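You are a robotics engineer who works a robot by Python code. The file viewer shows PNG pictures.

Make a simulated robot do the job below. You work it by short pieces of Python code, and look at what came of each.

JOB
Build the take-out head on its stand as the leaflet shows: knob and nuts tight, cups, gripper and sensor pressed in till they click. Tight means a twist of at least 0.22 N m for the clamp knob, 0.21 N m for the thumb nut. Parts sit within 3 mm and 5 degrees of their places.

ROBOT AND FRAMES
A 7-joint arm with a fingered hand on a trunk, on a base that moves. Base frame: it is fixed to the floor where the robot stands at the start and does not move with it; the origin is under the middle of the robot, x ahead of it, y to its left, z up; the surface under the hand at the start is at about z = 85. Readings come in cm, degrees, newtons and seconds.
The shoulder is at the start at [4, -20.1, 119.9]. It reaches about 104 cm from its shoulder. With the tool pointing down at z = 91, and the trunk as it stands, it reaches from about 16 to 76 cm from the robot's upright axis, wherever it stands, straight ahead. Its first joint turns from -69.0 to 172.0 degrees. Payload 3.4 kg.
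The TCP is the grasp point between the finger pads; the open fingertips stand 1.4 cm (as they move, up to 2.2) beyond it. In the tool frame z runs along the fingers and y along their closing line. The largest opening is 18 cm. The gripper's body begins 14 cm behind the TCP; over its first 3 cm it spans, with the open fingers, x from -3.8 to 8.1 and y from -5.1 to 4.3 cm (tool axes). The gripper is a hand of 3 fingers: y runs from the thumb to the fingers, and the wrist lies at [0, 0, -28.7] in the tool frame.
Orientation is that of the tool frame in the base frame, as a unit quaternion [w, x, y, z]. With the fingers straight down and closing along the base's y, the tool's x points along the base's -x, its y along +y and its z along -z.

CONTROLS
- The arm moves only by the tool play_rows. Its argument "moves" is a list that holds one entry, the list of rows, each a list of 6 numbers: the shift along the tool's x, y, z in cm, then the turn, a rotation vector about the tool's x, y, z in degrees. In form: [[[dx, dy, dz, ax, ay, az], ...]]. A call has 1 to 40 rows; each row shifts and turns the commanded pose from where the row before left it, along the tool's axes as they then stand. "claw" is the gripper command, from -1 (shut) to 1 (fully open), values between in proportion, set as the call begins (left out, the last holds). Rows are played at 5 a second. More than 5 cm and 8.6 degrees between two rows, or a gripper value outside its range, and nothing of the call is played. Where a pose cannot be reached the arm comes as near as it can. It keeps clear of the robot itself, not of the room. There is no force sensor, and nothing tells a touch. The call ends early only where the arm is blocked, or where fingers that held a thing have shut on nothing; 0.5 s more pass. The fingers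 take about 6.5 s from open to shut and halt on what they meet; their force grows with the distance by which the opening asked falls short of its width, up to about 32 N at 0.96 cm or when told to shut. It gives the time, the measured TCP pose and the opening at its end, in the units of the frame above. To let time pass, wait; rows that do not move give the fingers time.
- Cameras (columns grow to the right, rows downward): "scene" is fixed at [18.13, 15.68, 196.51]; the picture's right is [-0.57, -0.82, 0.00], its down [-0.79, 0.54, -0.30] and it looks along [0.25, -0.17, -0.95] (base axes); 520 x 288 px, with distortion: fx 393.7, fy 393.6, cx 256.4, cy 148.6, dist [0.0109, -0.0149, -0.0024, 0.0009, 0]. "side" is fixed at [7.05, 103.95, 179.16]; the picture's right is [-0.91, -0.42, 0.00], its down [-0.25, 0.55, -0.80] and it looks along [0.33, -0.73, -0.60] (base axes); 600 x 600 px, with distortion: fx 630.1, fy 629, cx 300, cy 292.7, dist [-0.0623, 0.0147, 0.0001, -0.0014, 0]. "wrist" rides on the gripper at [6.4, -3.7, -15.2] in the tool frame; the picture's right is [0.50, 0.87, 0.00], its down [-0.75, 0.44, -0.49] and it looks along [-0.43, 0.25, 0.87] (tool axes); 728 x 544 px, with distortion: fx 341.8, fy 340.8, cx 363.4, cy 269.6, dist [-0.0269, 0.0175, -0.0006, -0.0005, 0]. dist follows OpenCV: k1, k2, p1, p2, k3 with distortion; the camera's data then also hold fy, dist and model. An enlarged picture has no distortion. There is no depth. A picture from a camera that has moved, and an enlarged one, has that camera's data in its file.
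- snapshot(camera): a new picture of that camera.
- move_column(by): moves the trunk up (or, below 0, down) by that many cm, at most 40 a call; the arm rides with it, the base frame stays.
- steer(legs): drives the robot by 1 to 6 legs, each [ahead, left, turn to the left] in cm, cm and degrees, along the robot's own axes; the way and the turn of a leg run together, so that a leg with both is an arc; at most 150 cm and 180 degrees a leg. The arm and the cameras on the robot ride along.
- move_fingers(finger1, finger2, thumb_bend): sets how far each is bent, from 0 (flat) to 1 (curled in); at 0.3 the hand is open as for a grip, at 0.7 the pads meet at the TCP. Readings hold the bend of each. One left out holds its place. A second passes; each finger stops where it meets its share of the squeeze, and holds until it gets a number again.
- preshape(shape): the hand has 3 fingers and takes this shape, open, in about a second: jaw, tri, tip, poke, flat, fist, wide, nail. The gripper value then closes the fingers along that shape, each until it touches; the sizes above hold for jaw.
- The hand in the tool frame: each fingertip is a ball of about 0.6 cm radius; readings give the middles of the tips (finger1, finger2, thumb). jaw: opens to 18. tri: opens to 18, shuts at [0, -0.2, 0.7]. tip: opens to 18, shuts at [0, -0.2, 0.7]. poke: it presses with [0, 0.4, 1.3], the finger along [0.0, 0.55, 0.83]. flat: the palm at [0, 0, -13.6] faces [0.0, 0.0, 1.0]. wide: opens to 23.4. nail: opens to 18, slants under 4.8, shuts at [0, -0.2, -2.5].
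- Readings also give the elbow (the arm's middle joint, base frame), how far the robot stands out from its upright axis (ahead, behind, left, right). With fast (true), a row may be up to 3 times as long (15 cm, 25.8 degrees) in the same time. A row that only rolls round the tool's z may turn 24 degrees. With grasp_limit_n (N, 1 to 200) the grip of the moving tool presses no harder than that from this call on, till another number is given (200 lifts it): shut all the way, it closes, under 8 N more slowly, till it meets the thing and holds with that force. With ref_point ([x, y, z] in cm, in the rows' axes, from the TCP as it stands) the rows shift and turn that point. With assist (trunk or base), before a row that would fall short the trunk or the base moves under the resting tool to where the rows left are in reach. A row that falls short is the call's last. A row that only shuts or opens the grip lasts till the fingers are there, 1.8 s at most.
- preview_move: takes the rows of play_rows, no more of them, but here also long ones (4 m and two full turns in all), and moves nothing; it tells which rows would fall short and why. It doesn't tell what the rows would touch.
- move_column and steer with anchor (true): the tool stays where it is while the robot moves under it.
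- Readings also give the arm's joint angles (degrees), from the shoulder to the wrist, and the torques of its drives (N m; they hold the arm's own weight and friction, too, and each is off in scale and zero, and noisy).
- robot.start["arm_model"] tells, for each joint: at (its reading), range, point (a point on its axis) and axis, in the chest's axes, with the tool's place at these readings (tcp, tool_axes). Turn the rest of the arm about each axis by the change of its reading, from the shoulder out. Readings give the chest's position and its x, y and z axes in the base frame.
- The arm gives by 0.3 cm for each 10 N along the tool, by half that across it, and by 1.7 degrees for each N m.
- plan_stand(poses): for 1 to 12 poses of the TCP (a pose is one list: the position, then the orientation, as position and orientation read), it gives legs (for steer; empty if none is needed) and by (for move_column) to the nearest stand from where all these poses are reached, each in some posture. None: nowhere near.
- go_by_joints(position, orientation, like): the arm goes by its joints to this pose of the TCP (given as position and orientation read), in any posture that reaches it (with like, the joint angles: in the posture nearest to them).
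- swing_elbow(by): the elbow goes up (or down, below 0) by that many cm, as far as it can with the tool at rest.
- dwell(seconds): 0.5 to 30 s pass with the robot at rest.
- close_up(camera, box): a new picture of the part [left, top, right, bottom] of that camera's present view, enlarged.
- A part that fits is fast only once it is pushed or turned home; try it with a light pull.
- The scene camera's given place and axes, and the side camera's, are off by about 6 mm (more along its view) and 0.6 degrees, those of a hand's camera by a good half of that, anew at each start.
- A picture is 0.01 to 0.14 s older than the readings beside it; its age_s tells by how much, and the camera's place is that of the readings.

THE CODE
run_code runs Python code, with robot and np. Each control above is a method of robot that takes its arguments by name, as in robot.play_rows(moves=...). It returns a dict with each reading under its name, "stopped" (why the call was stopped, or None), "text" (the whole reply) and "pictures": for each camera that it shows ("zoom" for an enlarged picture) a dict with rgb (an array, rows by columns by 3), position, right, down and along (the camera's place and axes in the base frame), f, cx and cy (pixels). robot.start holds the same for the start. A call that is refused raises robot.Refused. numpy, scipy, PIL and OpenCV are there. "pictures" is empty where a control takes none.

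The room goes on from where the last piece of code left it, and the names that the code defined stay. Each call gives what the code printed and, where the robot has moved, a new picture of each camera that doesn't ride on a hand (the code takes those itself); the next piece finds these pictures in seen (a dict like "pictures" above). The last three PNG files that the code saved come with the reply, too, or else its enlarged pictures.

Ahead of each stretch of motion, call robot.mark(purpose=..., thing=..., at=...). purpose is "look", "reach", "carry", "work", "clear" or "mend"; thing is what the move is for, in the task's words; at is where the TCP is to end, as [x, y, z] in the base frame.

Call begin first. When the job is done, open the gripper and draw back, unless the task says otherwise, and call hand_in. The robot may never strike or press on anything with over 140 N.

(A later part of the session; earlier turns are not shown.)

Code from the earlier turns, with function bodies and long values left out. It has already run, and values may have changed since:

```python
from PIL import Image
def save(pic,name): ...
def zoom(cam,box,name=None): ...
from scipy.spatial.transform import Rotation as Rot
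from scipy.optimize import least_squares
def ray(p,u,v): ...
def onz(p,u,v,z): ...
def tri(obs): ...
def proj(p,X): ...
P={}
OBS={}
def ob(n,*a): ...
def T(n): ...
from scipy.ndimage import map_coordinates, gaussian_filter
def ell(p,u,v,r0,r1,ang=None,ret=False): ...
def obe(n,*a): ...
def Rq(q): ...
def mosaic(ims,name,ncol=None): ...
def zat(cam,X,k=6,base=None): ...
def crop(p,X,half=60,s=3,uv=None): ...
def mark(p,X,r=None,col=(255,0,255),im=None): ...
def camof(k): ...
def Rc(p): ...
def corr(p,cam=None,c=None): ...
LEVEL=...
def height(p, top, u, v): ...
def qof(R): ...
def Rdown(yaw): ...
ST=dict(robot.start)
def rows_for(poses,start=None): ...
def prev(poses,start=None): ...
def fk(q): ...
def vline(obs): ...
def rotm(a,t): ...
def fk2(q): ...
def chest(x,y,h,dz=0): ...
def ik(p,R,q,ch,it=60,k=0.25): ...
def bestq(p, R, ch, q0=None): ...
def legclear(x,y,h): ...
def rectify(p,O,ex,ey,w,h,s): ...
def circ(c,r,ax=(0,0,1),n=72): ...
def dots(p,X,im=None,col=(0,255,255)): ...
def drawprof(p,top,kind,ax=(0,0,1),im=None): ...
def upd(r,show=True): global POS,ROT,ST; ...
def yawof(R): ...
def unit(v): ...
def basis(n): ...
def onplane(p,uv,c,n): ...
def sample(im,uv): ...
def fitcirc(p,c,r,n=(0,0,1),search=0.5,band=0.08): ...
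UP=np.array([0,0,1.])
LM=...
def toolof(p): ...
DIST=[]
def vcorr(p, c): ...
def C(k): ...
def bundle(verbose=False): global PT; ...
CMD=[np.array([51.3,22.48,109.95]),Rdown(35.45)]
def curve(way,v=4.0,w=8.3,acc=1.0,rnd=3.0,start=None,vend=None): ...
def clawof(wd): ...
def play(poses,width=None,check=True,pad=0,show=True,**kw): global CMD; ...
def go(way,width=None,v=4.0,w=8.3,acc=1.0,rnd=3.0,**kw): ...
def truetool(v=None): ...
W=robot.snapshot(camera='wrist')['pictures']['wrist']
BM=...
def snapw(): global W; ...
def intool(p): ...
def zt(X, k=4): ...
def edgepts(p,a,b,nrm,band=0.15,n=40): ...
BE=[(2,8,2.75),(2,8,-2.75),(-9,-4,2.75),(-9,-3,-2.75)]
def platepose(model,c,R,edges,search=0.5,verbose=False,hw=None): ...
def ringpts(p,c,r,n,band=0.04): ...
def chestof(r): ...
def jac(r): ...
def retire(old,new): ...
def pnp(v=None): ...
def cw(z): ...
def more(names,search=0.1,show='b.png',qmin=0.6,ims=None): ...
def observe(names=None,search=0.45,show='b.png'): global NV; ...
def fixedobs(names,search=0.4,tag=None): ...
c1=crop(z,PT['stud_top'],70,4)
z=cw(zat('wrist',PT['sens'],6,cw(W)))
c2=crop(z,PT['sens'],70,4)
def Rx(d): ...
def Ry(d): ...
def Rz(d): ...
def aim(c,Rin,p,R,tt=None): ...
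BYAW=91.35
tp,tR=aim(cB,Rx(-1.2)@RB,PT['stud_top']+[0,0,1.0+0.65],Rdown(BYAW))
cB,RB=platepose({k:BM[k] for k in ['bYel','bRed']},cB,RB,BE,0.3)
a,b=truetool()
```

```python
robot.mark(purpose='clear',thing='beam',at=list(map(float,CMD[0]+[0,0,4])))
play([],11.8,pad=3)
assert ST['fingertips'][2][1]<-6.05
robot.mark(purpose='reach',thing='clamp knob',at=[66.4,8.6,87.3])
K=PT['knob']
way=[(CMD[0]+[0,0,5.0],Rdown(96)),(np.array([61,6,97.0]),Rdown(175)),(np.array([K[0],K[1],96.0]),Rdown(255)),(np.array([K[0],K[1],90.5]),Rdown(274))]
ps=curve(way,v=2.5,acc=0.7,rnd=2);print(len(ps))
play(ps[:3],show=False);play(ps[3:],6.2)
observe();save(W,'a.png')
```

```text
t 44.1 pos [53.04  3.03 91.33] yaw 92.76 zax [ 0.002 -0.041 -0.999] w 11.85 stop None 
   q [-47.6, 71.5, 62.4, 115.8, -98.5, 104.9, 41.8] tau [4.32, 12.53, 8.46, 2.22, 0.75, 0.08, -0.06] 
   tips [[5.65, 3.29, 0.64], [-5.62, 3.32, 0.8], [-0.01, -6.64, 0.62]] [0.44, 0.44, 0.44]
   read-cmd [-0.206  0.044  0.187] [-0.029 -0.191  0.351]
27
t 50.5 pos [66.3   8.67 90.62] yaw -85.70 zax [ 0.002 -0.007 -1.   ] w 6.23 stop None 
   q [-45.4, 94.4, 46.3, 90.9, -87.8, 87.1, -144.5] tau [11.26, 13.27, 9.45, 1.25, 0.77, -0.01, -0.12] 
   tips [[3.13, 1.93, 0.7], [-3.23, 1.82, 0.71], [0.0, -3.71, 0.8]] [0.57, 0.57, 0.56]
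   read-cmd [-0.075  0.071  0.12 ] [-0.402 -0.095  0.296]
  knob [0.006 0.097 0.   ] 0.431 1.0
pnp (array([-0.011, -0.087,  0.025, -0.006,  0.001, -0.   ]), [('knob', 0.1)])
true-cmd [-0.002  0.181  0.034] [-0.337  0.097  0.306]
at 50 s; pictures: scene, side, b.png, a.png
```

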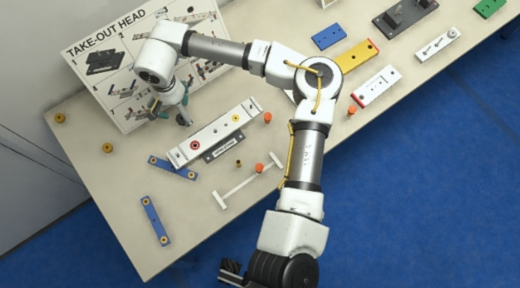

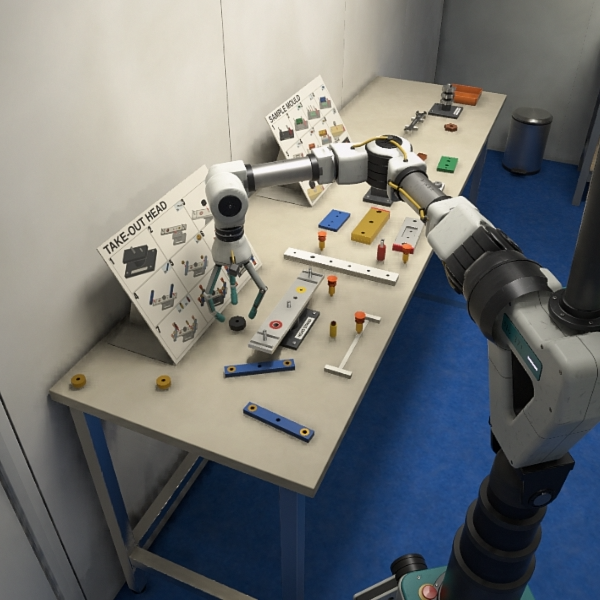

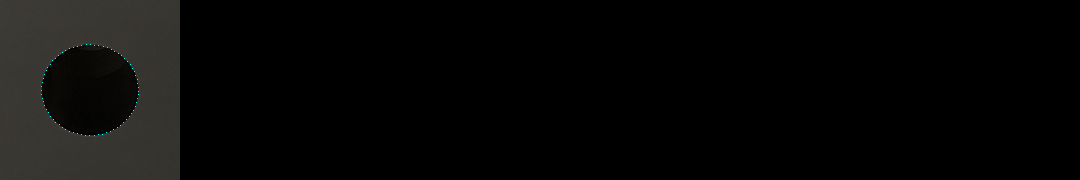

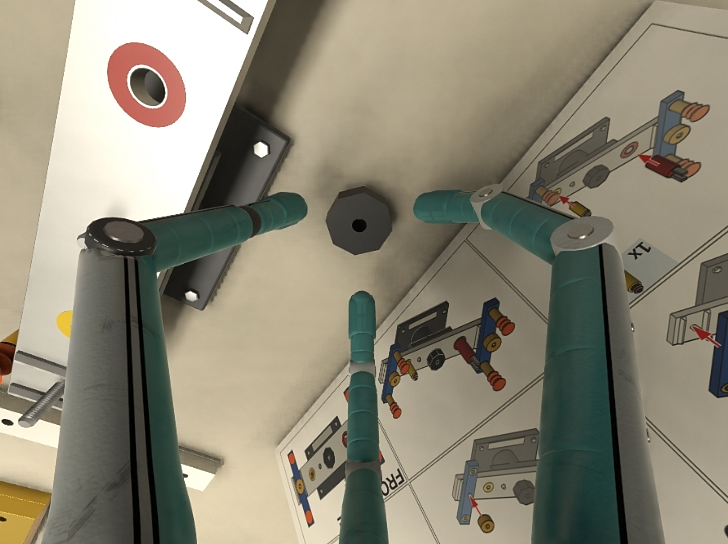

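```python
Wt=intool(W)
def thumbpt(u,v,off=0.7): x=onplane(Wt,[(u,v)],np.array([off,0,0]),np.array([1.,0,0]))[0];return np.array([-x[1],x[2]])
def f1pt(u,v,off=0.7):
    e=np.array([np.cos(np.radians(30)),.5,0]);n=np.array([.5,-e[0],0]);x=onplane(Wt,[(u,v)],off*n,n)[0];return np.array([x@e,x[2]])
for r,a,b in [(9.6,(581,152),(627,223)),(6.0,(530,174),(619,225)),(3.7,(485,191),(578,231)),(0.7,(425,218),(508,248))]:
    print(r,f1pt(*a,.65),f1pt(*b,.75))
ex=np.array([np.cos(np.radians(91.49-180)),np.sin(np.radians(91.49-180)),0]);BC=np.array([55.75,3.16,91.12])
PT['sRed']=BC-7*ex;PT['sYel']=BC+7*ex;LM['sRed']=(1.45,UP);LM['sYel']=(1.15,UP)
PT['studL']=BC-12.5*ex+[0,0,2.62];PT['studR']=BC+12.5*ex+[0,0,2.62];LM['studL']=(.29,UP);LM['studR']=(.29,UP)
fixedobs(['sRed','sYel'],0.2);more(['sRed','sYel','studR'],0.25,None)
LEVEL+=[['sRed','sYel'],['a2A','a1A3','a1B3','a2A3','a2B3']];DIST+=[('sRed','sYel',14.0),('a1A3','a1B3',12),('a2A3','a2B3',12)]
bundle(['stud_top','pin_top','sRed','sYel','knob'])
ims=[]
for n in ['studL','studR']:
    for cam in ['side','scene']:
        z=zat(cam,PT[n]);c=crop(z,None,25,7,uv=proj(corr(z),PT[n]));P[f'{cam}_{n}']=c;ims.append(mark(corr(c),PT[n]))
mosaic(ims,'a.png',4)
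a,b=truetool();print('knob in tool',b.T@(PT['knob']-a),a-CMD[0])
```

```text
9.6 [ 9.256 -3.33 ] [ 7.654 -8.143]
6.0 [ 7.591 -2.993] [ 7.511 -8.086]
3.7 [ 6.023 -2.458] [ 6.815 -7.61 ]
0.7 [ 3.509 -2.045] [ 5.237 -6.933]
sRed side [ 0.015 -0.044  0.   ] 1.453 0.89 True
sRed scene [0.018 0.001 0.   ] 1.441 0.9 True
sYel side [ 0.018 -0.047  0.   ] 1.156 0.68 True
sYel scene [ 0.015 -0.013  0.   ] 1.144 0.96 True
  sRed [-0.002  0.002  0.   ] 1.453 1.0
  studR [-0.054 -0.191  0.   ] 0.302 0.86
wrist cal [ 0.078  0.11  -0.293  0.162  0.161  0.509] rms px 0.29 {8: array([ 0.015, -0.125, -0.039, -0.016, -0.024, -0.029]), 9: array([ 0.06 ,  0.02 ,  0.031,  0.009,  0.01 , -0.078]), 10: array([-0.005, -0.051,  0.039,  0.01 ,  0.012,  0.034])}
stud_top [55.762  3.18  92.72 ] [0.6 0.5 0.8 0.7 0.5 1.9 0.7]
pin_top [55.866 -0.419 91.532] [1.6 0.5 0.5 0.8 0.5 0.1 1.3 0.6]
knob [66.371  8.632 87.249] [0.4 0.2 0.1 0.1 0.1 0.1 0.2 0.  0.3 0. ]
sRed [55.559 10.192 91.166] [0.2 0.1 0.1]
sYel [55.928 -3.804 91.168] [0.  0.2]
knob in tool [-0.166 -0.015  3.3  ] [0.004 0.218 0.048]
at 50 s; pictures: a.png
```

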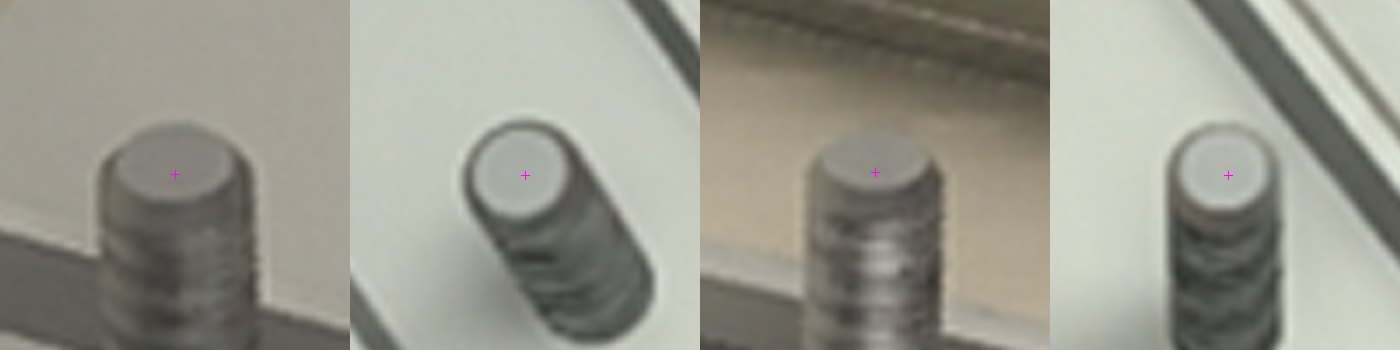

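```python
ob('studL',('side_studL',176,162),('scene_studL',171,172));ob('studR',('side_studR',174,160),('scene_studR',173,169))
for n in ['studL','studR']: PT[n]=tri([(C(k),u,v) for k,u,v in OBS[n]])[0];print(n,PT[n])
tp,tR=aim(np.zeros(3),np.eye(3),PT['knob']+[0,0,-0.02],Rdown(274))
go([(tp+[0,0,1.5],tR),(tp,tR)],v=1.2,acc=0.4,rnd=0.7)
observe(show=None);a,b=truetool();print('knob in tool',b.T@(PT['knob']-a))
assert np.abs(b.T@(PT['knob']-a)).max()<0.25
play([],0,pad=4)
snapw();save(W,'a.png');save(zt([0,0,0],3.5),'b.png');save(zat('side',PT['knob'],6),'c.png')
```

```text
studL [55.417 15.665 93.834]
studR [56.077 -9.303 93.86 ]
t 51.9 pos [66.45  8.47 87.51] yaw -86.27 zax [ 0.004  0.004 -1.   ] w 6.23 stop None 
   q [-47.2, 93.9, 43.8, 90.9, -88.0, 82.3, -144.5] tau [11.02, 13.21, 9.47, 1.45, 0.88, -0.08, -0.03] 
   tips [[3.13, 1.93, 0.7], [-3.23, 1.82, 0.71], [0.0, -3.71, 0.8]] [0.57, 0.57, 0.56]
   read-cmd [0.083 0.056 0.329] [-0.07  -0.126  0.066]
  sRed [-0.009  0.02   0.   ] 1.458 1.0
  sYel [ 0.004 -0.05   0.   ] 1.169 0.97
  knob [ 0.014 -0.007  0.   ] 0.433 1.0
  stud_top [ 0.017 -0.029  0.   ] 0.3 0.88
  pin_top [-0.002 -0.025  0.   ] 0.253 0.88
pnp (array([-0.038, -0.041, -0.055, -0.06 , -0.134,  0.017]), [('stud_top', 2.2), ('pin_top', 1.3), ('knob', 0.1), ('sRed', 1.6), ('sYel', 1.1)])
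true-cmd [0.016 0.165 0.253] [-0.163 -0.335  0.185]
knob in tool [ 0.053 -0.01   0.185]
t 54.1 pos [66.44  8.47 87.51] yaw -86.27 zax [ 0.004  0.004 -1.   ] w 3.68 stop None 
   q [-47.2, 93.9, 43.8, 90.9, -88.0, 82.2, -144.5] tau [11.18, 13.58, 9.81, 0.73, 0.87, 0.03, -0.02] 
   tips [[1.78, 1.3, 0.59], [-1.81, 1.3, 0.58], [-0.02, -1.9, 0.47]] [0.63, 0.63, 0.62]
   read-cmd [0.073 0.056 0.329] [-0.07  -0.126  0.066]
at 54 s; pictures: scene, side, a.png, b.png, c.png
```

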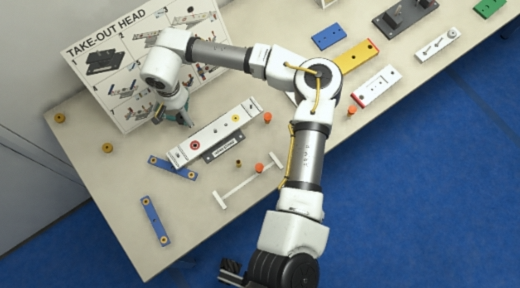

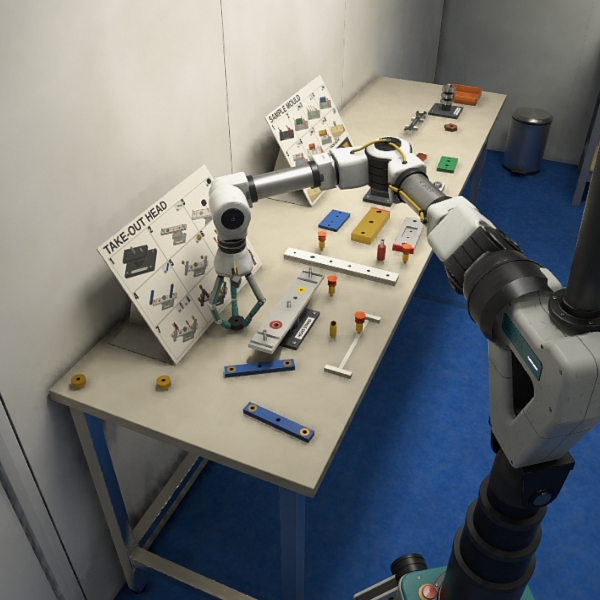

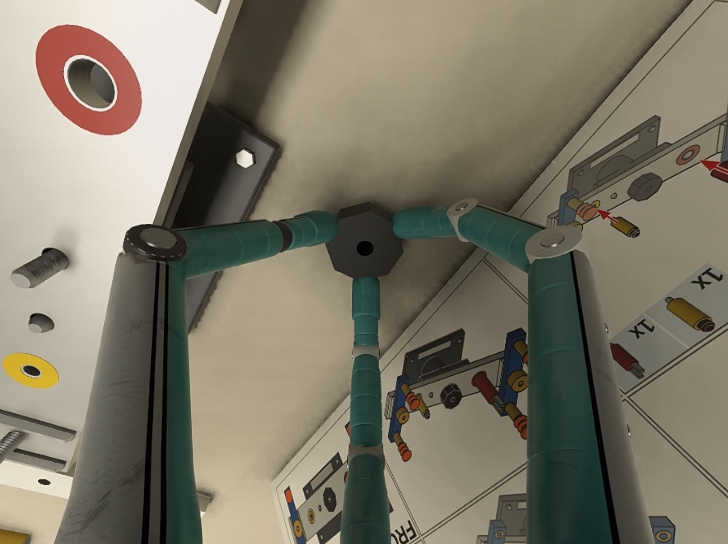

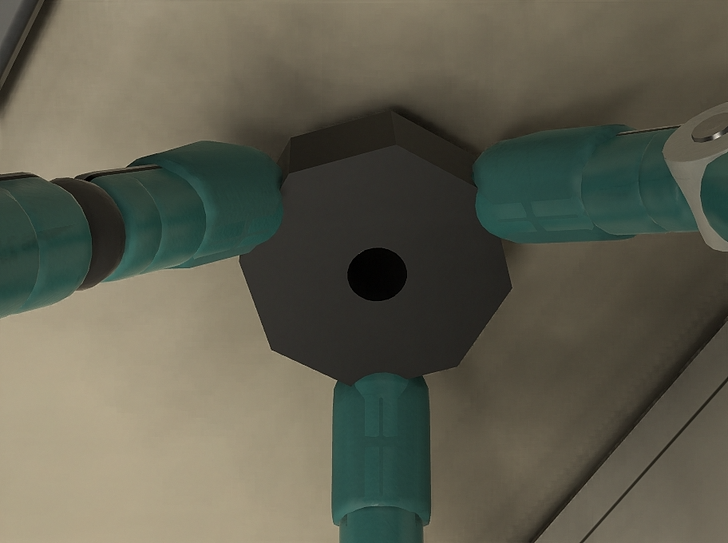

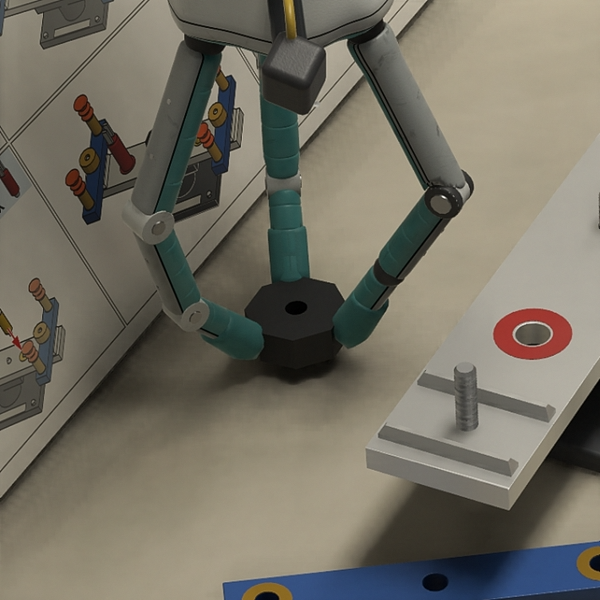

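```python
def polypose(n,Rc_,hr,c,R,phase=None,pic=None,show='b.png',search=0.5):
    """regular n-gon top face with a middle hole; returns centre, axes (x to a vertex)"""
    z=pic or zt(c,4.5 if Rc_>1.7 else 6);c,rr,q=fitcirc(z,c,hr,-R[:,2],search)
    im=gaussian_filter(z['rgb'].astype(float),(0.7,0.7,0))
    def verts(ph=0): a=np.radians(ph)+np.arange(n+1)*2*np.pi/n;return np.c_[np.cos(a),np.sin(a),0*a]*Rc_
    best=[]
    for ph in np.arange(-180/n,180/n,1.0):
        V=verts(ph);X=np.vstack([V[i]+np.outer(np.linspace(0,1,9),V[i+1]-V[i]) for i in range(n)])
        best.append((np.sqrt(np.linalg.norm(sample(im,proj(z,c+X*0.985@R.T))-sample(im,proj(z,c+X*1.015@R.T)),axis=1)).mean(),ph))
    R=R@Rz(max(best)[1] if phase is None else phase);V=verts();Nn=[unit(V[i]+V[i+1]) for i in range(n)];ap=Rc_*np.cos(np.pi/n)
    H=np.array([ray(z,*a)[1] for a in ringpts(z,c,rr,R[:,2])]);oc=z['position']
    for band in (0.1,0.06,0.03,0.025):
        D=[];N=[];U=[]
        for i in range(n):
            uv=edgepts(z,c+R@(V[i]*.88+V[i+1]*.12),c+R@(V[i]*.12+V[i+1]*.88),R@Nn[i],band,14)
            D+=[ray(z,*a)[1] for a in uv];N+=[Nn[i]]*len(uv);U+=list(uv)
        D=np.array(D);N=np.array(N)
        def f(x):
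            Q=Rot.from_rotvec(x[3:]).as_matrix()@R;o=c+x[:3]
            L=(oc+D*(((o-oc)@Q[:,2])/(D@Q[:,2]))[:,None]-o)@Q;M=np.linalg.norm((oc+H*(((o-oc)@Q[:,2])/(H@Q[:,2]))[:,None]-o),axis=1)
            return np.r_[(L*N).sum(1)-ap,M-M.mean()]
        s=least_squares(f,np.zeros(6),loss='cauchy',f_scale=band/6);c=c+s.x[:3];R=Rot.from_rotvec(s.x[3:]).as_matrix()@R
    print('poly',c,'axis',np.degrees(R[:2,2]),'phase %.1f'%np.degrees(np.arctan2(R[1,0],R[0,0])),'inl',round((np.abs(s.fun)<0.008).mean(),2))
    if show: Image.fromarray(dots(z,c+np.vstack([V[i]+np.outer(np.linspace(0,1,20),V[i+1]-V[i]) for i in range(n)])@R.T)).save(show)
    return c,R
robot.mark(purpose='carry',thing='clamp knob',at=[55.8,3.2,94.6])
cK,RK=polypose(8,2.0,.433,np.array([0,.27,0.]),np.eye(3),show='c.png')
S=PT['stud_top'];Rk=Rdown(293)
tp=S+[0,0,2.1+1.0]-Rk@cK-[0,0.1,0.15]
go([(CMD[0]+[0,0,8.5],Rdown(278)),(tp+[1.5,0.7,0.9],Rk),(tp,Rk)],v=2.5,acc=0.6,rnd=2)
observe(show=None);cK,RK=polypose(8,2.0,.433,cK,RK);save(W,'a.png')
a,b=truetool();print('knob bottom',a+b@(cK+RK[:,2]*2.1)-S,np.degrees((b@RK)[:2,2]))
```

```text
poly [0.046 0.207 0.032] axis [-0.098 -2.246] phase -22.2 inl 0.88
t 57.1 pos [55.42  2.97 95.85] yaw -67.00 zax [-0.001 -0.004 -1.   ] w 3.67 stop None 
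   q [-39.9, 73.9, 62.0, 110.5, -95.9, 110.1, -161.1] tau [5.4, 15.41, 9.05, 1.17, 0.88, 0.01, -0.08] 
   tips [[1.78, 1.3, 0.59], [-1.81, 1.3, 0.58], [0.01, -1.94, 0.47]] [0.63, 0.63, 0.62]
   read-cmd [-0.169  0.013  0.149] [-0.254  0.031  0.001]
  a1B3 [0.035 0.04  0.   ] 0.895 0.97
  cupD [0.099 0.091 0.   ] 1.252 0.83
  sRed [0.051 0.096 0.   ] 1.446 1.0
  sYel [0.08  0.123 0.   ] 1.155 1.0
  pin_top [ 0.034 -0.011  0.   ] 0.265 0.72
  sens [-0.045  0.036  0.   ] 0.403 1.0
  studL [-0.011  0.044  0.   ] 0.3 0.74
  studR [0.006 0.003 0.   ] 0.3 0.81
pnp (array([-0.075, -0.134,  0.023,  0.198,  0.013, -0.052]), [('pin_top', 3.1), ('cupD', 2.5), ('sens', 5.5), ('a1B3', 2.4), ('sRed', 1.5), ('sYel', 0.4), ('studR', 1.5), ('studL', 2.6)])
true-cmd [-0.125  0.127  0.086] [-0.106  0.006  0.087]
poly [0.046 0.152 0.051] axis [-0.244 -1.941] phase -22.4 inl 0.91
knob bottom [-0.238 -0.035  0.917] [-1.696 -1.091]
at 57 s; pictures: scene, side, c.png, b.png, a.png
```

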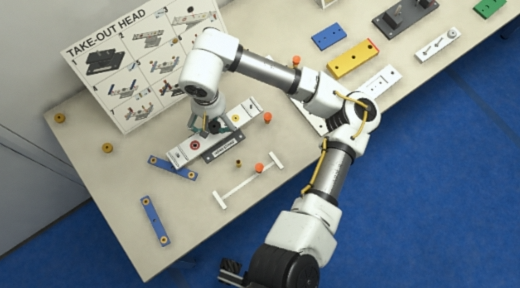

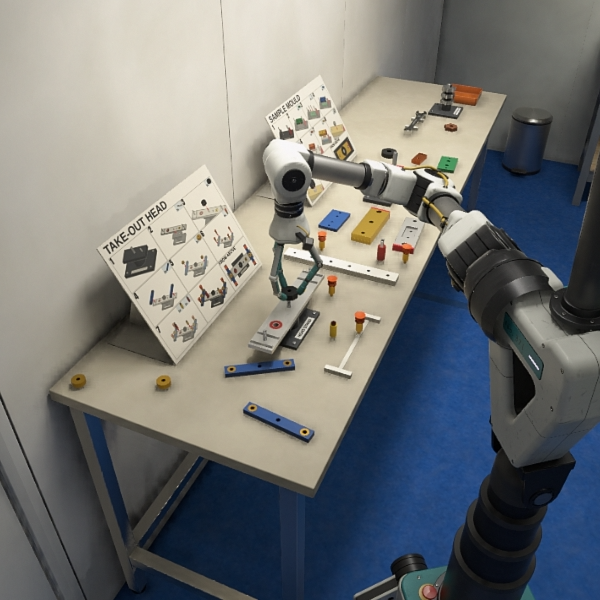

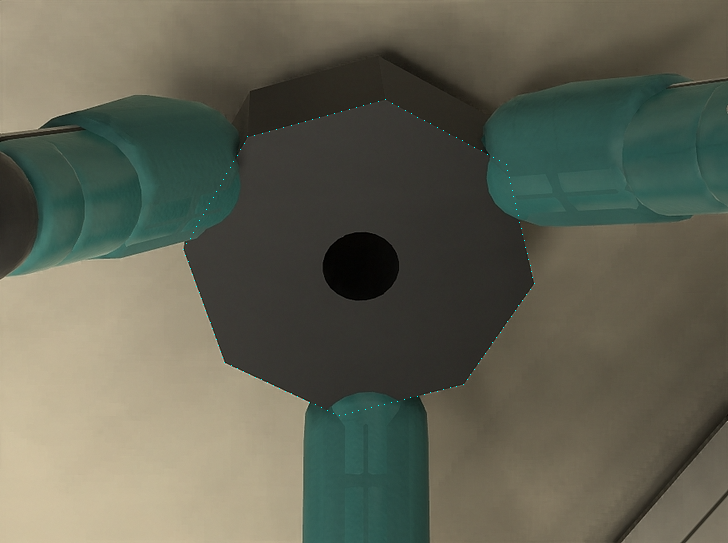

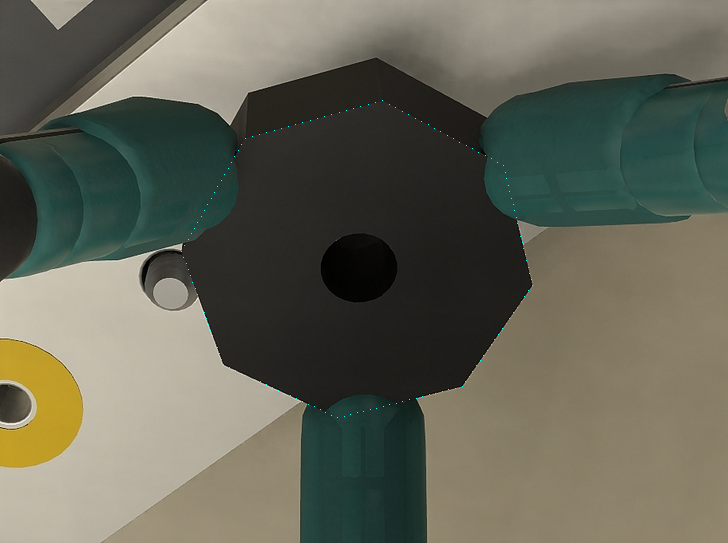

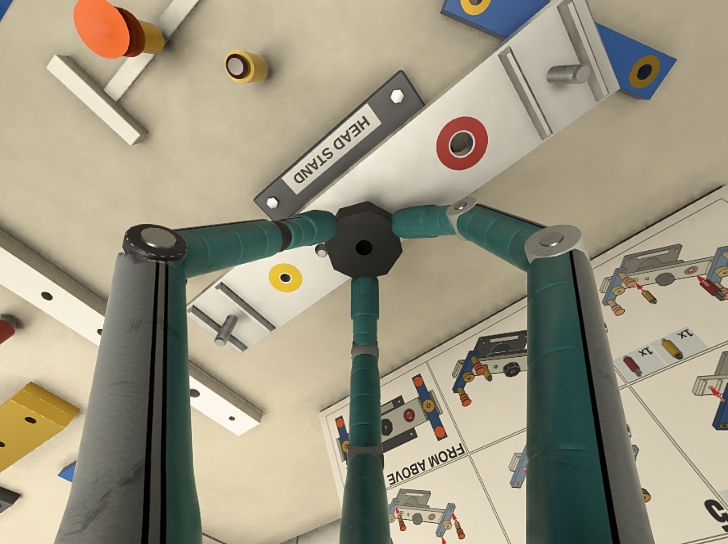

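```python
bundle(['stud_top','pin_top','sRed','sYel','studL','studR','sens','cupD']);LM.pop('knob');S=PT['stud_top']
def upright(Rin,R):
    """turn tool orientation R least so that the held axis Rin[:,2] points straight down"""
    v=R@Rin[:,2];ax=np.cross(v,-UP);return Rot.from_rotvec(ax/np.linalg.norm(ax)*np.arcsin(np.linalg.norm(ax))).as_matrix()@R
def aimax(tip,Rin,p,dyaw=0,tt=None):
    a,b=tt or truetool();Rt=Rz(dyaw)@upright(Rin,b);pt=np.array(p)-Rt@tip
    return pt-(a-CMD[0]),CMD[1]@b.T@Rt
tipK=cK+RK[:,2]*2.1
tp,tR=aimax(tipK,RK,S+[0,0,0.15])
go([(tp,tR)],v=0.5,w=3,acc=0.25)
observe(show=None);cK,RK=polypose(8,2.0,.433,cK,RK);tipK=cK+RK[:,2]*2.1
a,b=truetool();print('knob bottom',a+b@tipK-S,np.degrees((b@RK)[:2,2]))
save(zat('side',S,6),'a.png')
```

```text
wrist cal [ 0.04   0.096 -0.285  0.147  0.214  0.508] rms px 0.31 {10: array([ 0.012, -0.018,  0.058,  0.052, -0.013,  0.03 ]), 11: array([-0.012, -0.01 , -0.051, -0.033, -0.073,  0.049]), 12: array([-0.067, -0.08 ,  0.034,  0.077, -0.011, -0.054])}
stud_top [55.781  3.186 92.712] [0.5 0.2 0.5 1.  0.6 1.7 1.1 0.6]
pin_top [55.883 -0.406 91.532] [1.9 0.7 0.8 0.9 0.7 0.1 1.2 0.8 0.9 1. ]
cupD [40.112 -1.185 90.793] [0.4 0.2 0.1 0.1 0.1 0.2 0.1]
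sens [44.973  2.627 89.891] [0.3 0.9 0.1]
sRed [55.549 10.208 91.152] [0.3 0.3 0.1 0.1 0.1]
sYel [55.938 -3.788 91.147] [0.2 0.1 0.3 0.4]
studR [56.082 -9.276 93.851] [0.  0.3 0.5 0.1]
studL [55.392 15.7   93.848] [0.3 0.7 0.2]
t 58.2 pos [55.67  2.96 95.05] yaw -67.01 zax [ 0.025  0.019 -1.   ] w 3.73 stop None 
   q [-39.8, 72.0, 61.8, 111.4, -97.0, 108.4, -161.9] tau [5.39, 14.68, 8.94, 2.24, 0.9, -0.06, -0.06] 
   tips [[2.02, 1.15, 0.53], [-1.73, 1.18, 0.58], [0.0, -2.12, 0.48]] [0.63, 0.64, 0.62]
   read-cmd [-0.105  0.058  0.139] [-0.093  0.248  0.009]
  a1B3 [-0.004 -0.125  0.   ] 0.899 0.96
  cupD [-0.04  -0.118  0.   ] 1.255 0.71
  sRed [-0.01  -0.117  0.   ] 1.451 1.0
  sYel [-0.024 -0.128  0.   ] 1.157 1.0
  pin_top [ 0.01  -0.001  0.   ] 0.263 0.78
  sens [0.    0.002 0.   ] 0.402 1.0
  studL [0.014 0.007 0.   ] 0.311 0.54
  studR [-0.001  0.001  0.   ] 0.299 0.81
pnp (array([ 0.014,  0.116, -0.018,  0.024, -0.062,  0.066]), [('pin_top', 0.5), ('cupD', 0.3), ('sens', 0.1), ('a1B3', 0.5), ('sRed', 0.4), ('sYel', 0.4), ('studR', 0.4), ('studL', 0.7)])
true-cmd [-0.077  0.314  0.086] [-0.147  0.263  0.079]
poly [0.073 0.042 0.05 ] axis [-0.84 -1.45] phase -23.2 inl 0.9
knob bottom [-0.057  0.104  0.138] [ 0.404 -0.276]
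at 58 s; pictures: scene, side, b.png, a.png
```

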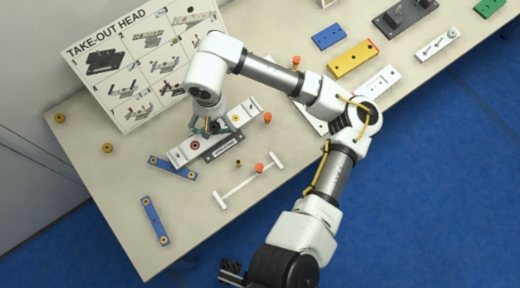

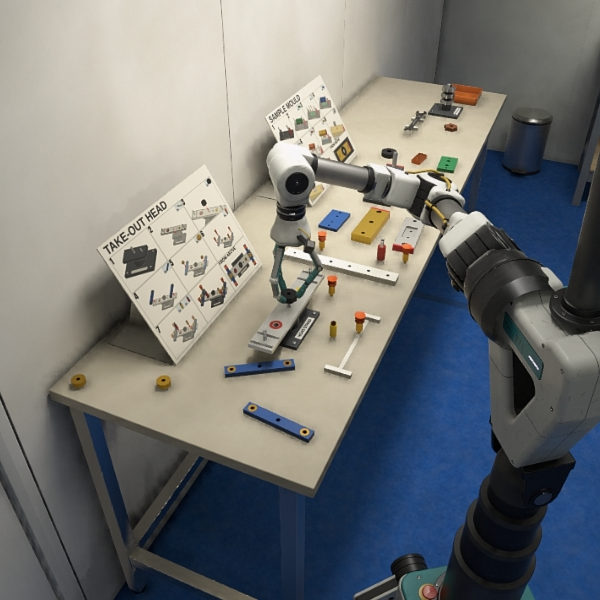

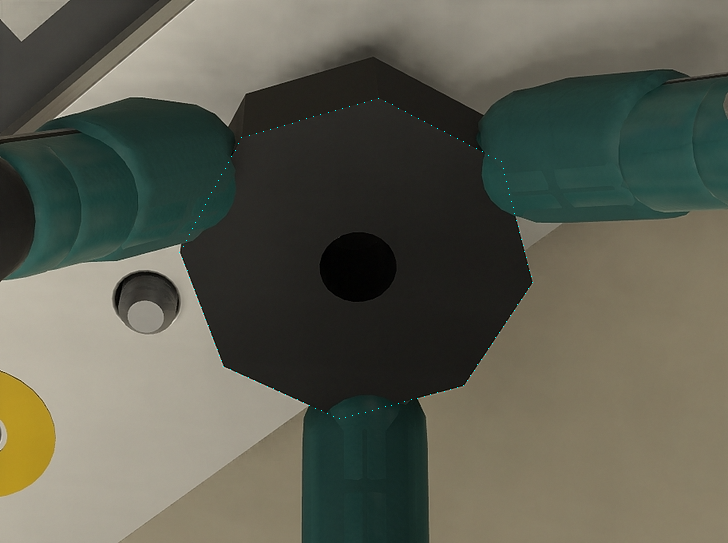

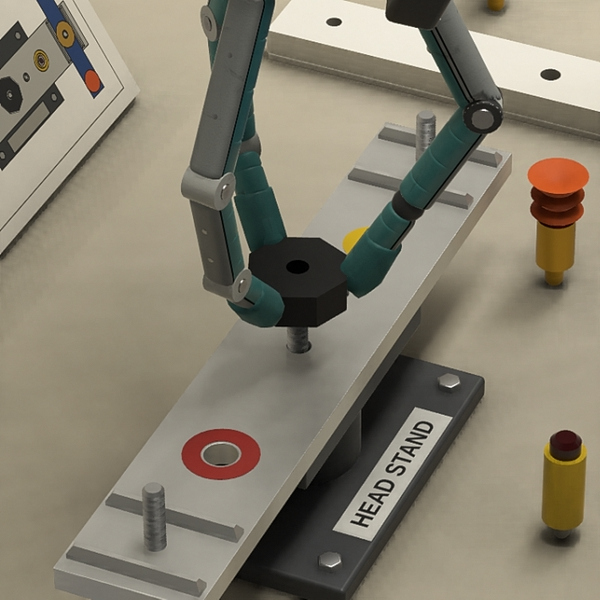

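```python
def kstate(show='b.png'):
    global cK,RK,tipK
    import io,contextlib
    with contextlib.redirect_stdout(io.StringIO()): observe(show=None)
    cK,RK=polypose(NS,RC,.433,cK,RK,show=show);tipK=cK+RK[:,2]*HK
    a,b=truetool();v=(b@RK)[:,0];print('true-cmd',a-CMD[0],'bottom-stud',a+b@tipK-S,'tilt',np.degrees((b@RK)[:2,2]),'az %.1f'%np.degrees(np.arctan2(v[1],v[0])))
NS,RC,HK=8,2.0,2.1
tp,tR=aimax(tipK,RK,S+[0,0,0.08])
play([(tp,tR)]+[(tp-[0,0,0.17*i],tR) for i in range(1,5)])
kstate();save(zat('side',S,6),'a.png')
```

```text
t 59.7 pos [55.78  2.97 94.28] yaw -67.01 zax [ 0.024  0.022 -0.999] w 3.75 stop None 
   q [-40.0, 71.4, 61.3, 111.1, -97.5, 107.5, -162.5] tau [3.85, 13.97, 8.22, 1.91, 0.14, 0.18, -0.12] 
   tips [[1.87, 1.11, 0.58], [-1.73, 1.18, 0.58], [0.0, -2.12, 0.48]] [0.63, 0.64, 0.62]
   read-cmd [-0.067  0.182  0.107] [-0.211 -0.124  0.01 ]
poly [0.058 0.011 0.046] axis [-0.325 -1.333] phase -22.5 inl 0.92
true-cmd [-0.016  0.286  0.127] bottom-stud [ 0.05  -0.035 -0.556] tilt [0.325 0.487] az 135.6
at 60 s; pictures: scene, side, b.png, a.png
```

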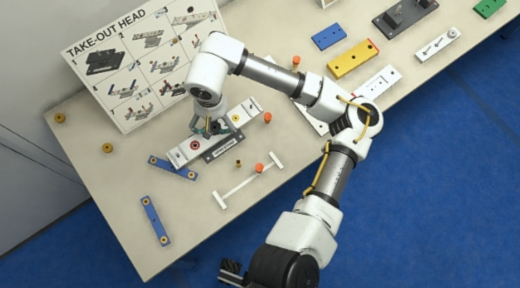

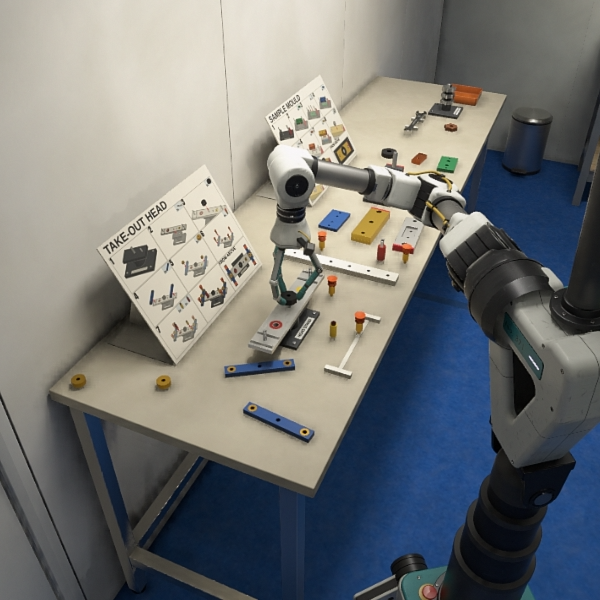

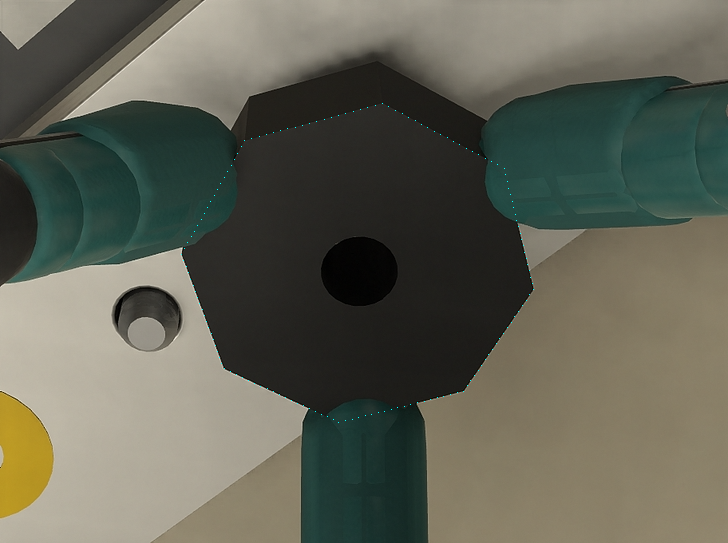

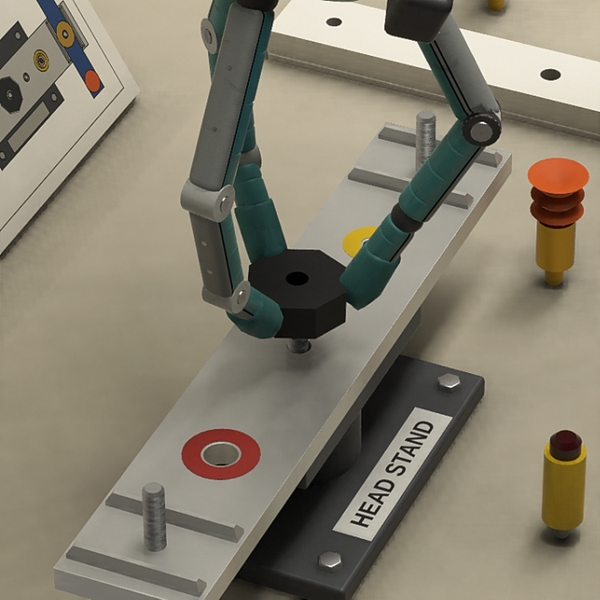

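```python
a,b=truetool();tR=CMD[1]@b.T@upright(np.eye(3),b)
go([(CMD[0]+[-0.02,0.03,-0.5],tR)],v=0.2,w=1,acc=0.2)
kstate();save(zat('side',S,6),'a.png')
```

```text
t 61.0 pos [55.83  2.98 93.86] yaw -67.00 zax [-0.     0.007 -1.   ] w 3.67 stop None 
   q [-40.3, 72.8, 59.8, 109.9, -97.1, 107.3, -162.2] tau [4.14, 13.94, 8.23, 2.08, 0.11, 0.52, -0.11] 
   tips [[1.87, 1.11, 0.58], [-1.88, 1.1, 0.54], [-0.06, -2.24, 0.58]] [0.63, 0.64, 0.62]
   read-cmd [0.003 0.162 0.187] [ 0.232 -0.155  0.01 ]
poly [ 0.044 -0.071  0.056] axis [-0.057 -0.091] phase -21.9 inl 0.92
true-cmd [0.048 0.327 0.107] bottom-stud [ 0.008 -0.015 -1.087] tilt [-0.101  0.352] az 135.0
at 61 s; pictures: scene, side, b.png, a.png
```

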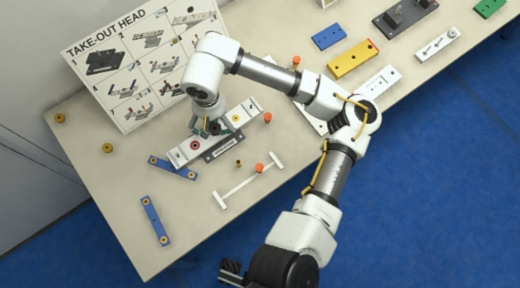

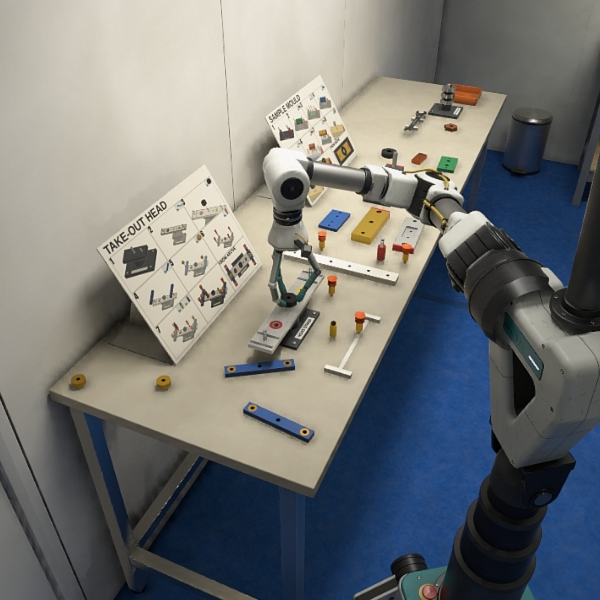

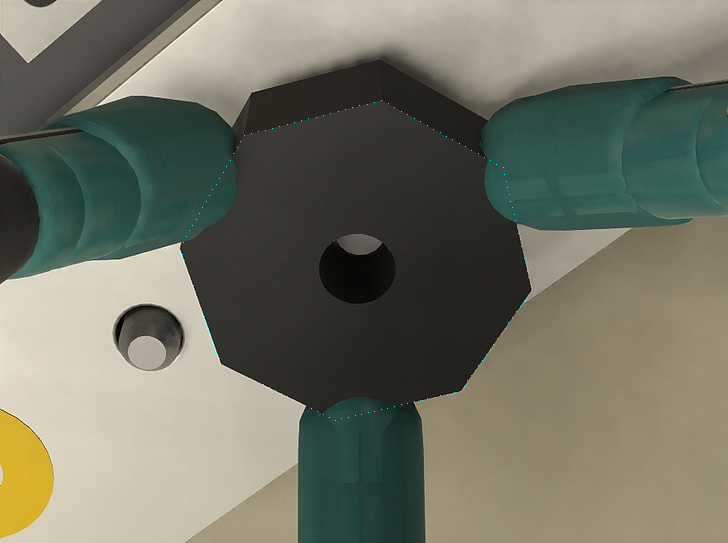

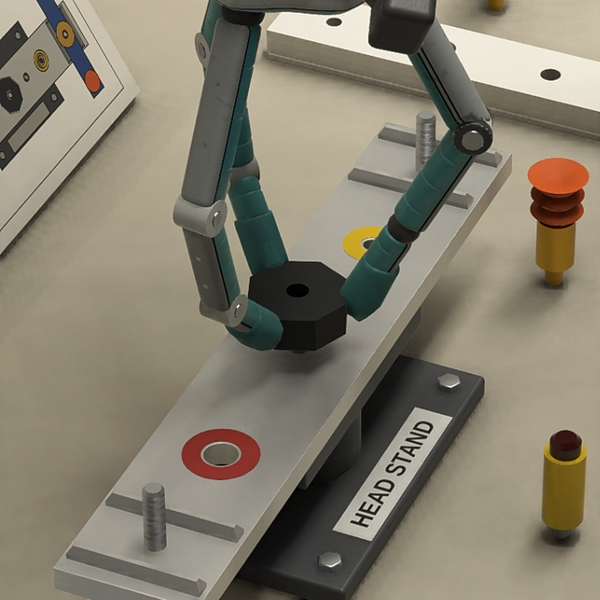

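```python
def wrench(r,ref): 
    J=jac(r);d=np.array(r['joint torques'])-np.array(ref);sg=np.array([.5,.5,.4,.4,.1,.1,.04])
    return np.linalg.lstsq(J[:3].T/sg[:,None],d/sg,rcond=None)[0]
REF=[5.2,14.7,9.0,1.9,0.89,-0.02,-0.07]
print(wrench(ST,REF))
go([(CMD[0]+[-0.02,-0.1,-0.4],CMD[1])],v=0.2,w=1,acc=0.2)
kstate();print(wrench(ST,REF))
```

```text
[ 0.079 -2.918 -2.268]
t 61.8 pos [55.78  3.04 93.71] yaw -67.00 zax [-0.     0.007 -1.   ] w 3.67 stop None 
   q [-40.3, 72.5, 59.8, 110.0, -97.2, 107.1, -162.4] tau [1.92, 12.4, 6.93, 1.7, -0.26, 1.6, -0.19] 
   tips [[1.95, 1.08, 0.61], [-1.78, 1.08, 0.57], [-0.06, -2.24, 0.58]] [0.63, 0.64, 0.62]
   read-cmd [-0.027  0.322  0.437] [ 0.232 -0.155  0.01 ]
poly [ 0.076 -0.061  0.046] axis [-0.569 -0.1  ] phase -22.4 inl 0.9
true-cmd [0.065 0.442 0.392] bottom-stud [ 0.014  0.017 -1.193] tilt [ 0.23 -0.1 ] az 135.4
[-2.183 -6.093 -5.244]
at 62 s; pictures: scene, side, b.png
```

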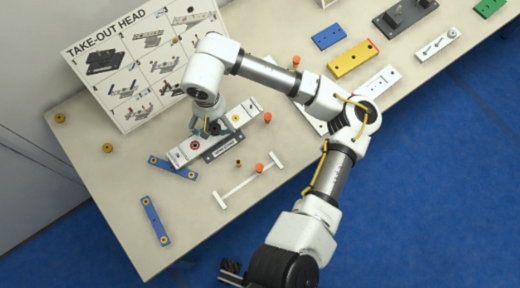

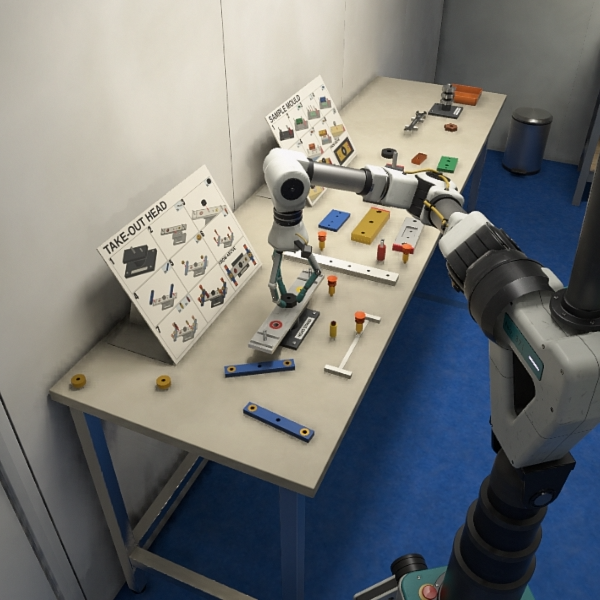

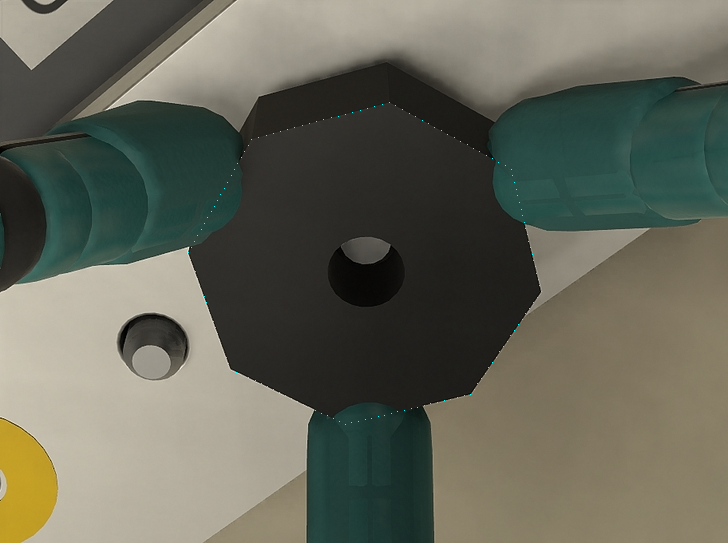

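```python
def roll(deg,step=24,width=None,pad=0,show=True,**kw):
    """pure roll about the tool axis; + is clockwise seen from above"""
    n=1
    while True:
        i=np.arange(n);sp=np.minimum(step-0.2,9.0*np.minimum(i+1,n-i))
        if sp.sum()>=abs(deg): break
        n+=1
    A=np.cumsum(sp)*deg/sp.sum()
    return [(CMD[0].copy(),CMD[1]@Rz(x)) for x in A]
def shifted(ps,d): return [(p+np.array(d),R) for p,R in ps]
robot.mark(purpose='work',thing='clamp knob',at=[55.8,3.2,93.3])
d=[0.04,0.17,0.0]
play([(CMD[0]+d,CMD[1])]+shifted(roll(150),d))
kstate();print(wrench(ST,REF))
```

```text
t 64.3 pos [55.68  2.93 93.62] yaw 142.91 zax [-0.003  0.005 -1.   ] w 3.68 stop None 
   q [-39.1, 72.5, 58.7, 110.0, -97.5, 107.6, -12.4] tau [4.69, 14.48, 7.21, 1.42, 0.0, -0.5, -0.01] 
   tips [[1.9, 1.05, 0.58], [-1.97, 1.05, 0.61], [-0.06, -2.24, 0.58]] [0.64, 0.64, 0.62]
   read-cmd [-0.167  0.042  0.347] [ 0.109 -0.012 -0.079]
poly [ 0.015 -0.127  0.025] axis [0.129 0.193] phase -22.1 inl 0.88
true-cmd [-0.126  0.217  0.34 ] bottom-stud [ 0.025  0.015 -1.223] tilt [-0.093  0.077] az -14.9
[ 2.475 -0.204 -5.396]
at 64 s; pictures: scene, side, b.png
```

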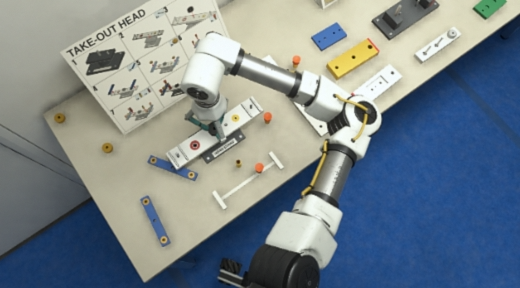

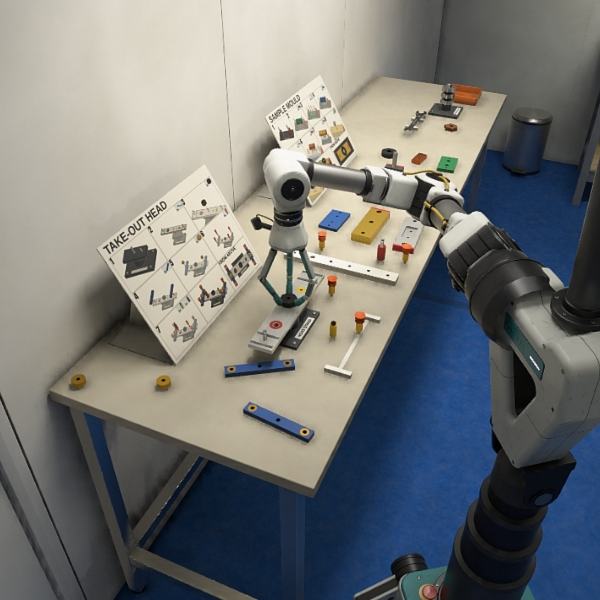

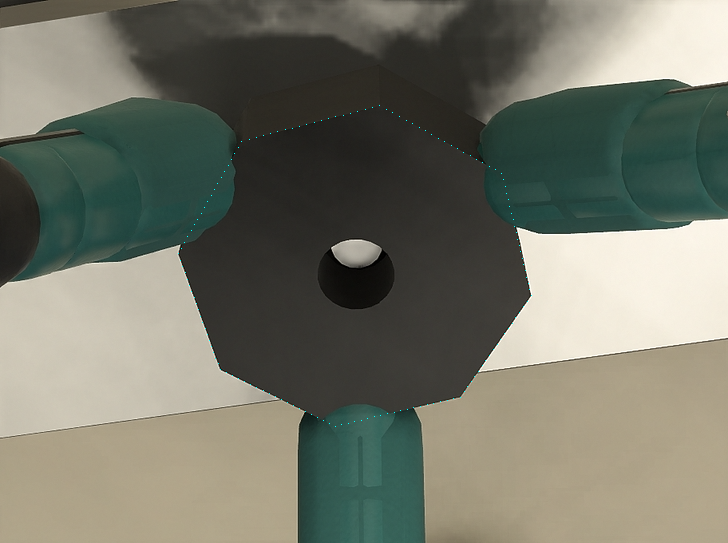

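```python
def screw(deg,c=(0,0),dz=0.0,step=24,d=(0,0,0)):
    ps=roll(deg,step);c3=np.array([c[0],c[1],0.]);out=[]
    for i,(p,R) in enumerate(ps):
        f=(i+1)/len(ps);out.append((p+CMD[1]@c3-R@c3+f*(np.array(d)+[0,0,dz]),R))
    return out
ps=screw(178,cK*0.8,-0.05)
play(ps,fast=True)
kstate();print(wrench(ST,REF))
```

```text
t 66.8 pos [55.93  3.13 93.56] yaw -34.55 zax [-0.006  0.002 -1.   ] w 3.73 stop None 
   q [-37.9, 72.8, 57.6, 109.7, -97.6, 107.9, 165.5] tau [4.85, 15.16, 7.43, 1.21, 0.3, 0.33, 0.02] 
   tips [[2.04, 0.89, 0.6], [-1.97, 1.05, 0.61], [-0.06, -2.24, 0.58]] [0.63, 0.64, 0.62]
   read-cmd [-0.056  0.091  0.337] [-0.077  0.171  0.459]
poly [ 0.061 -0.152  0.034] axis [-0.384  0.137] phase -23.1 inl 0.86
true-cmd [-0.089  0.236  0.363] bottom-stud [-0.02  -0.004 -1.259] tilt [ 0.04  -0.036] az 168.5
[ 0.232 -1.995 -2.356]
at 67 s; pictures: scene, side, b.png
```

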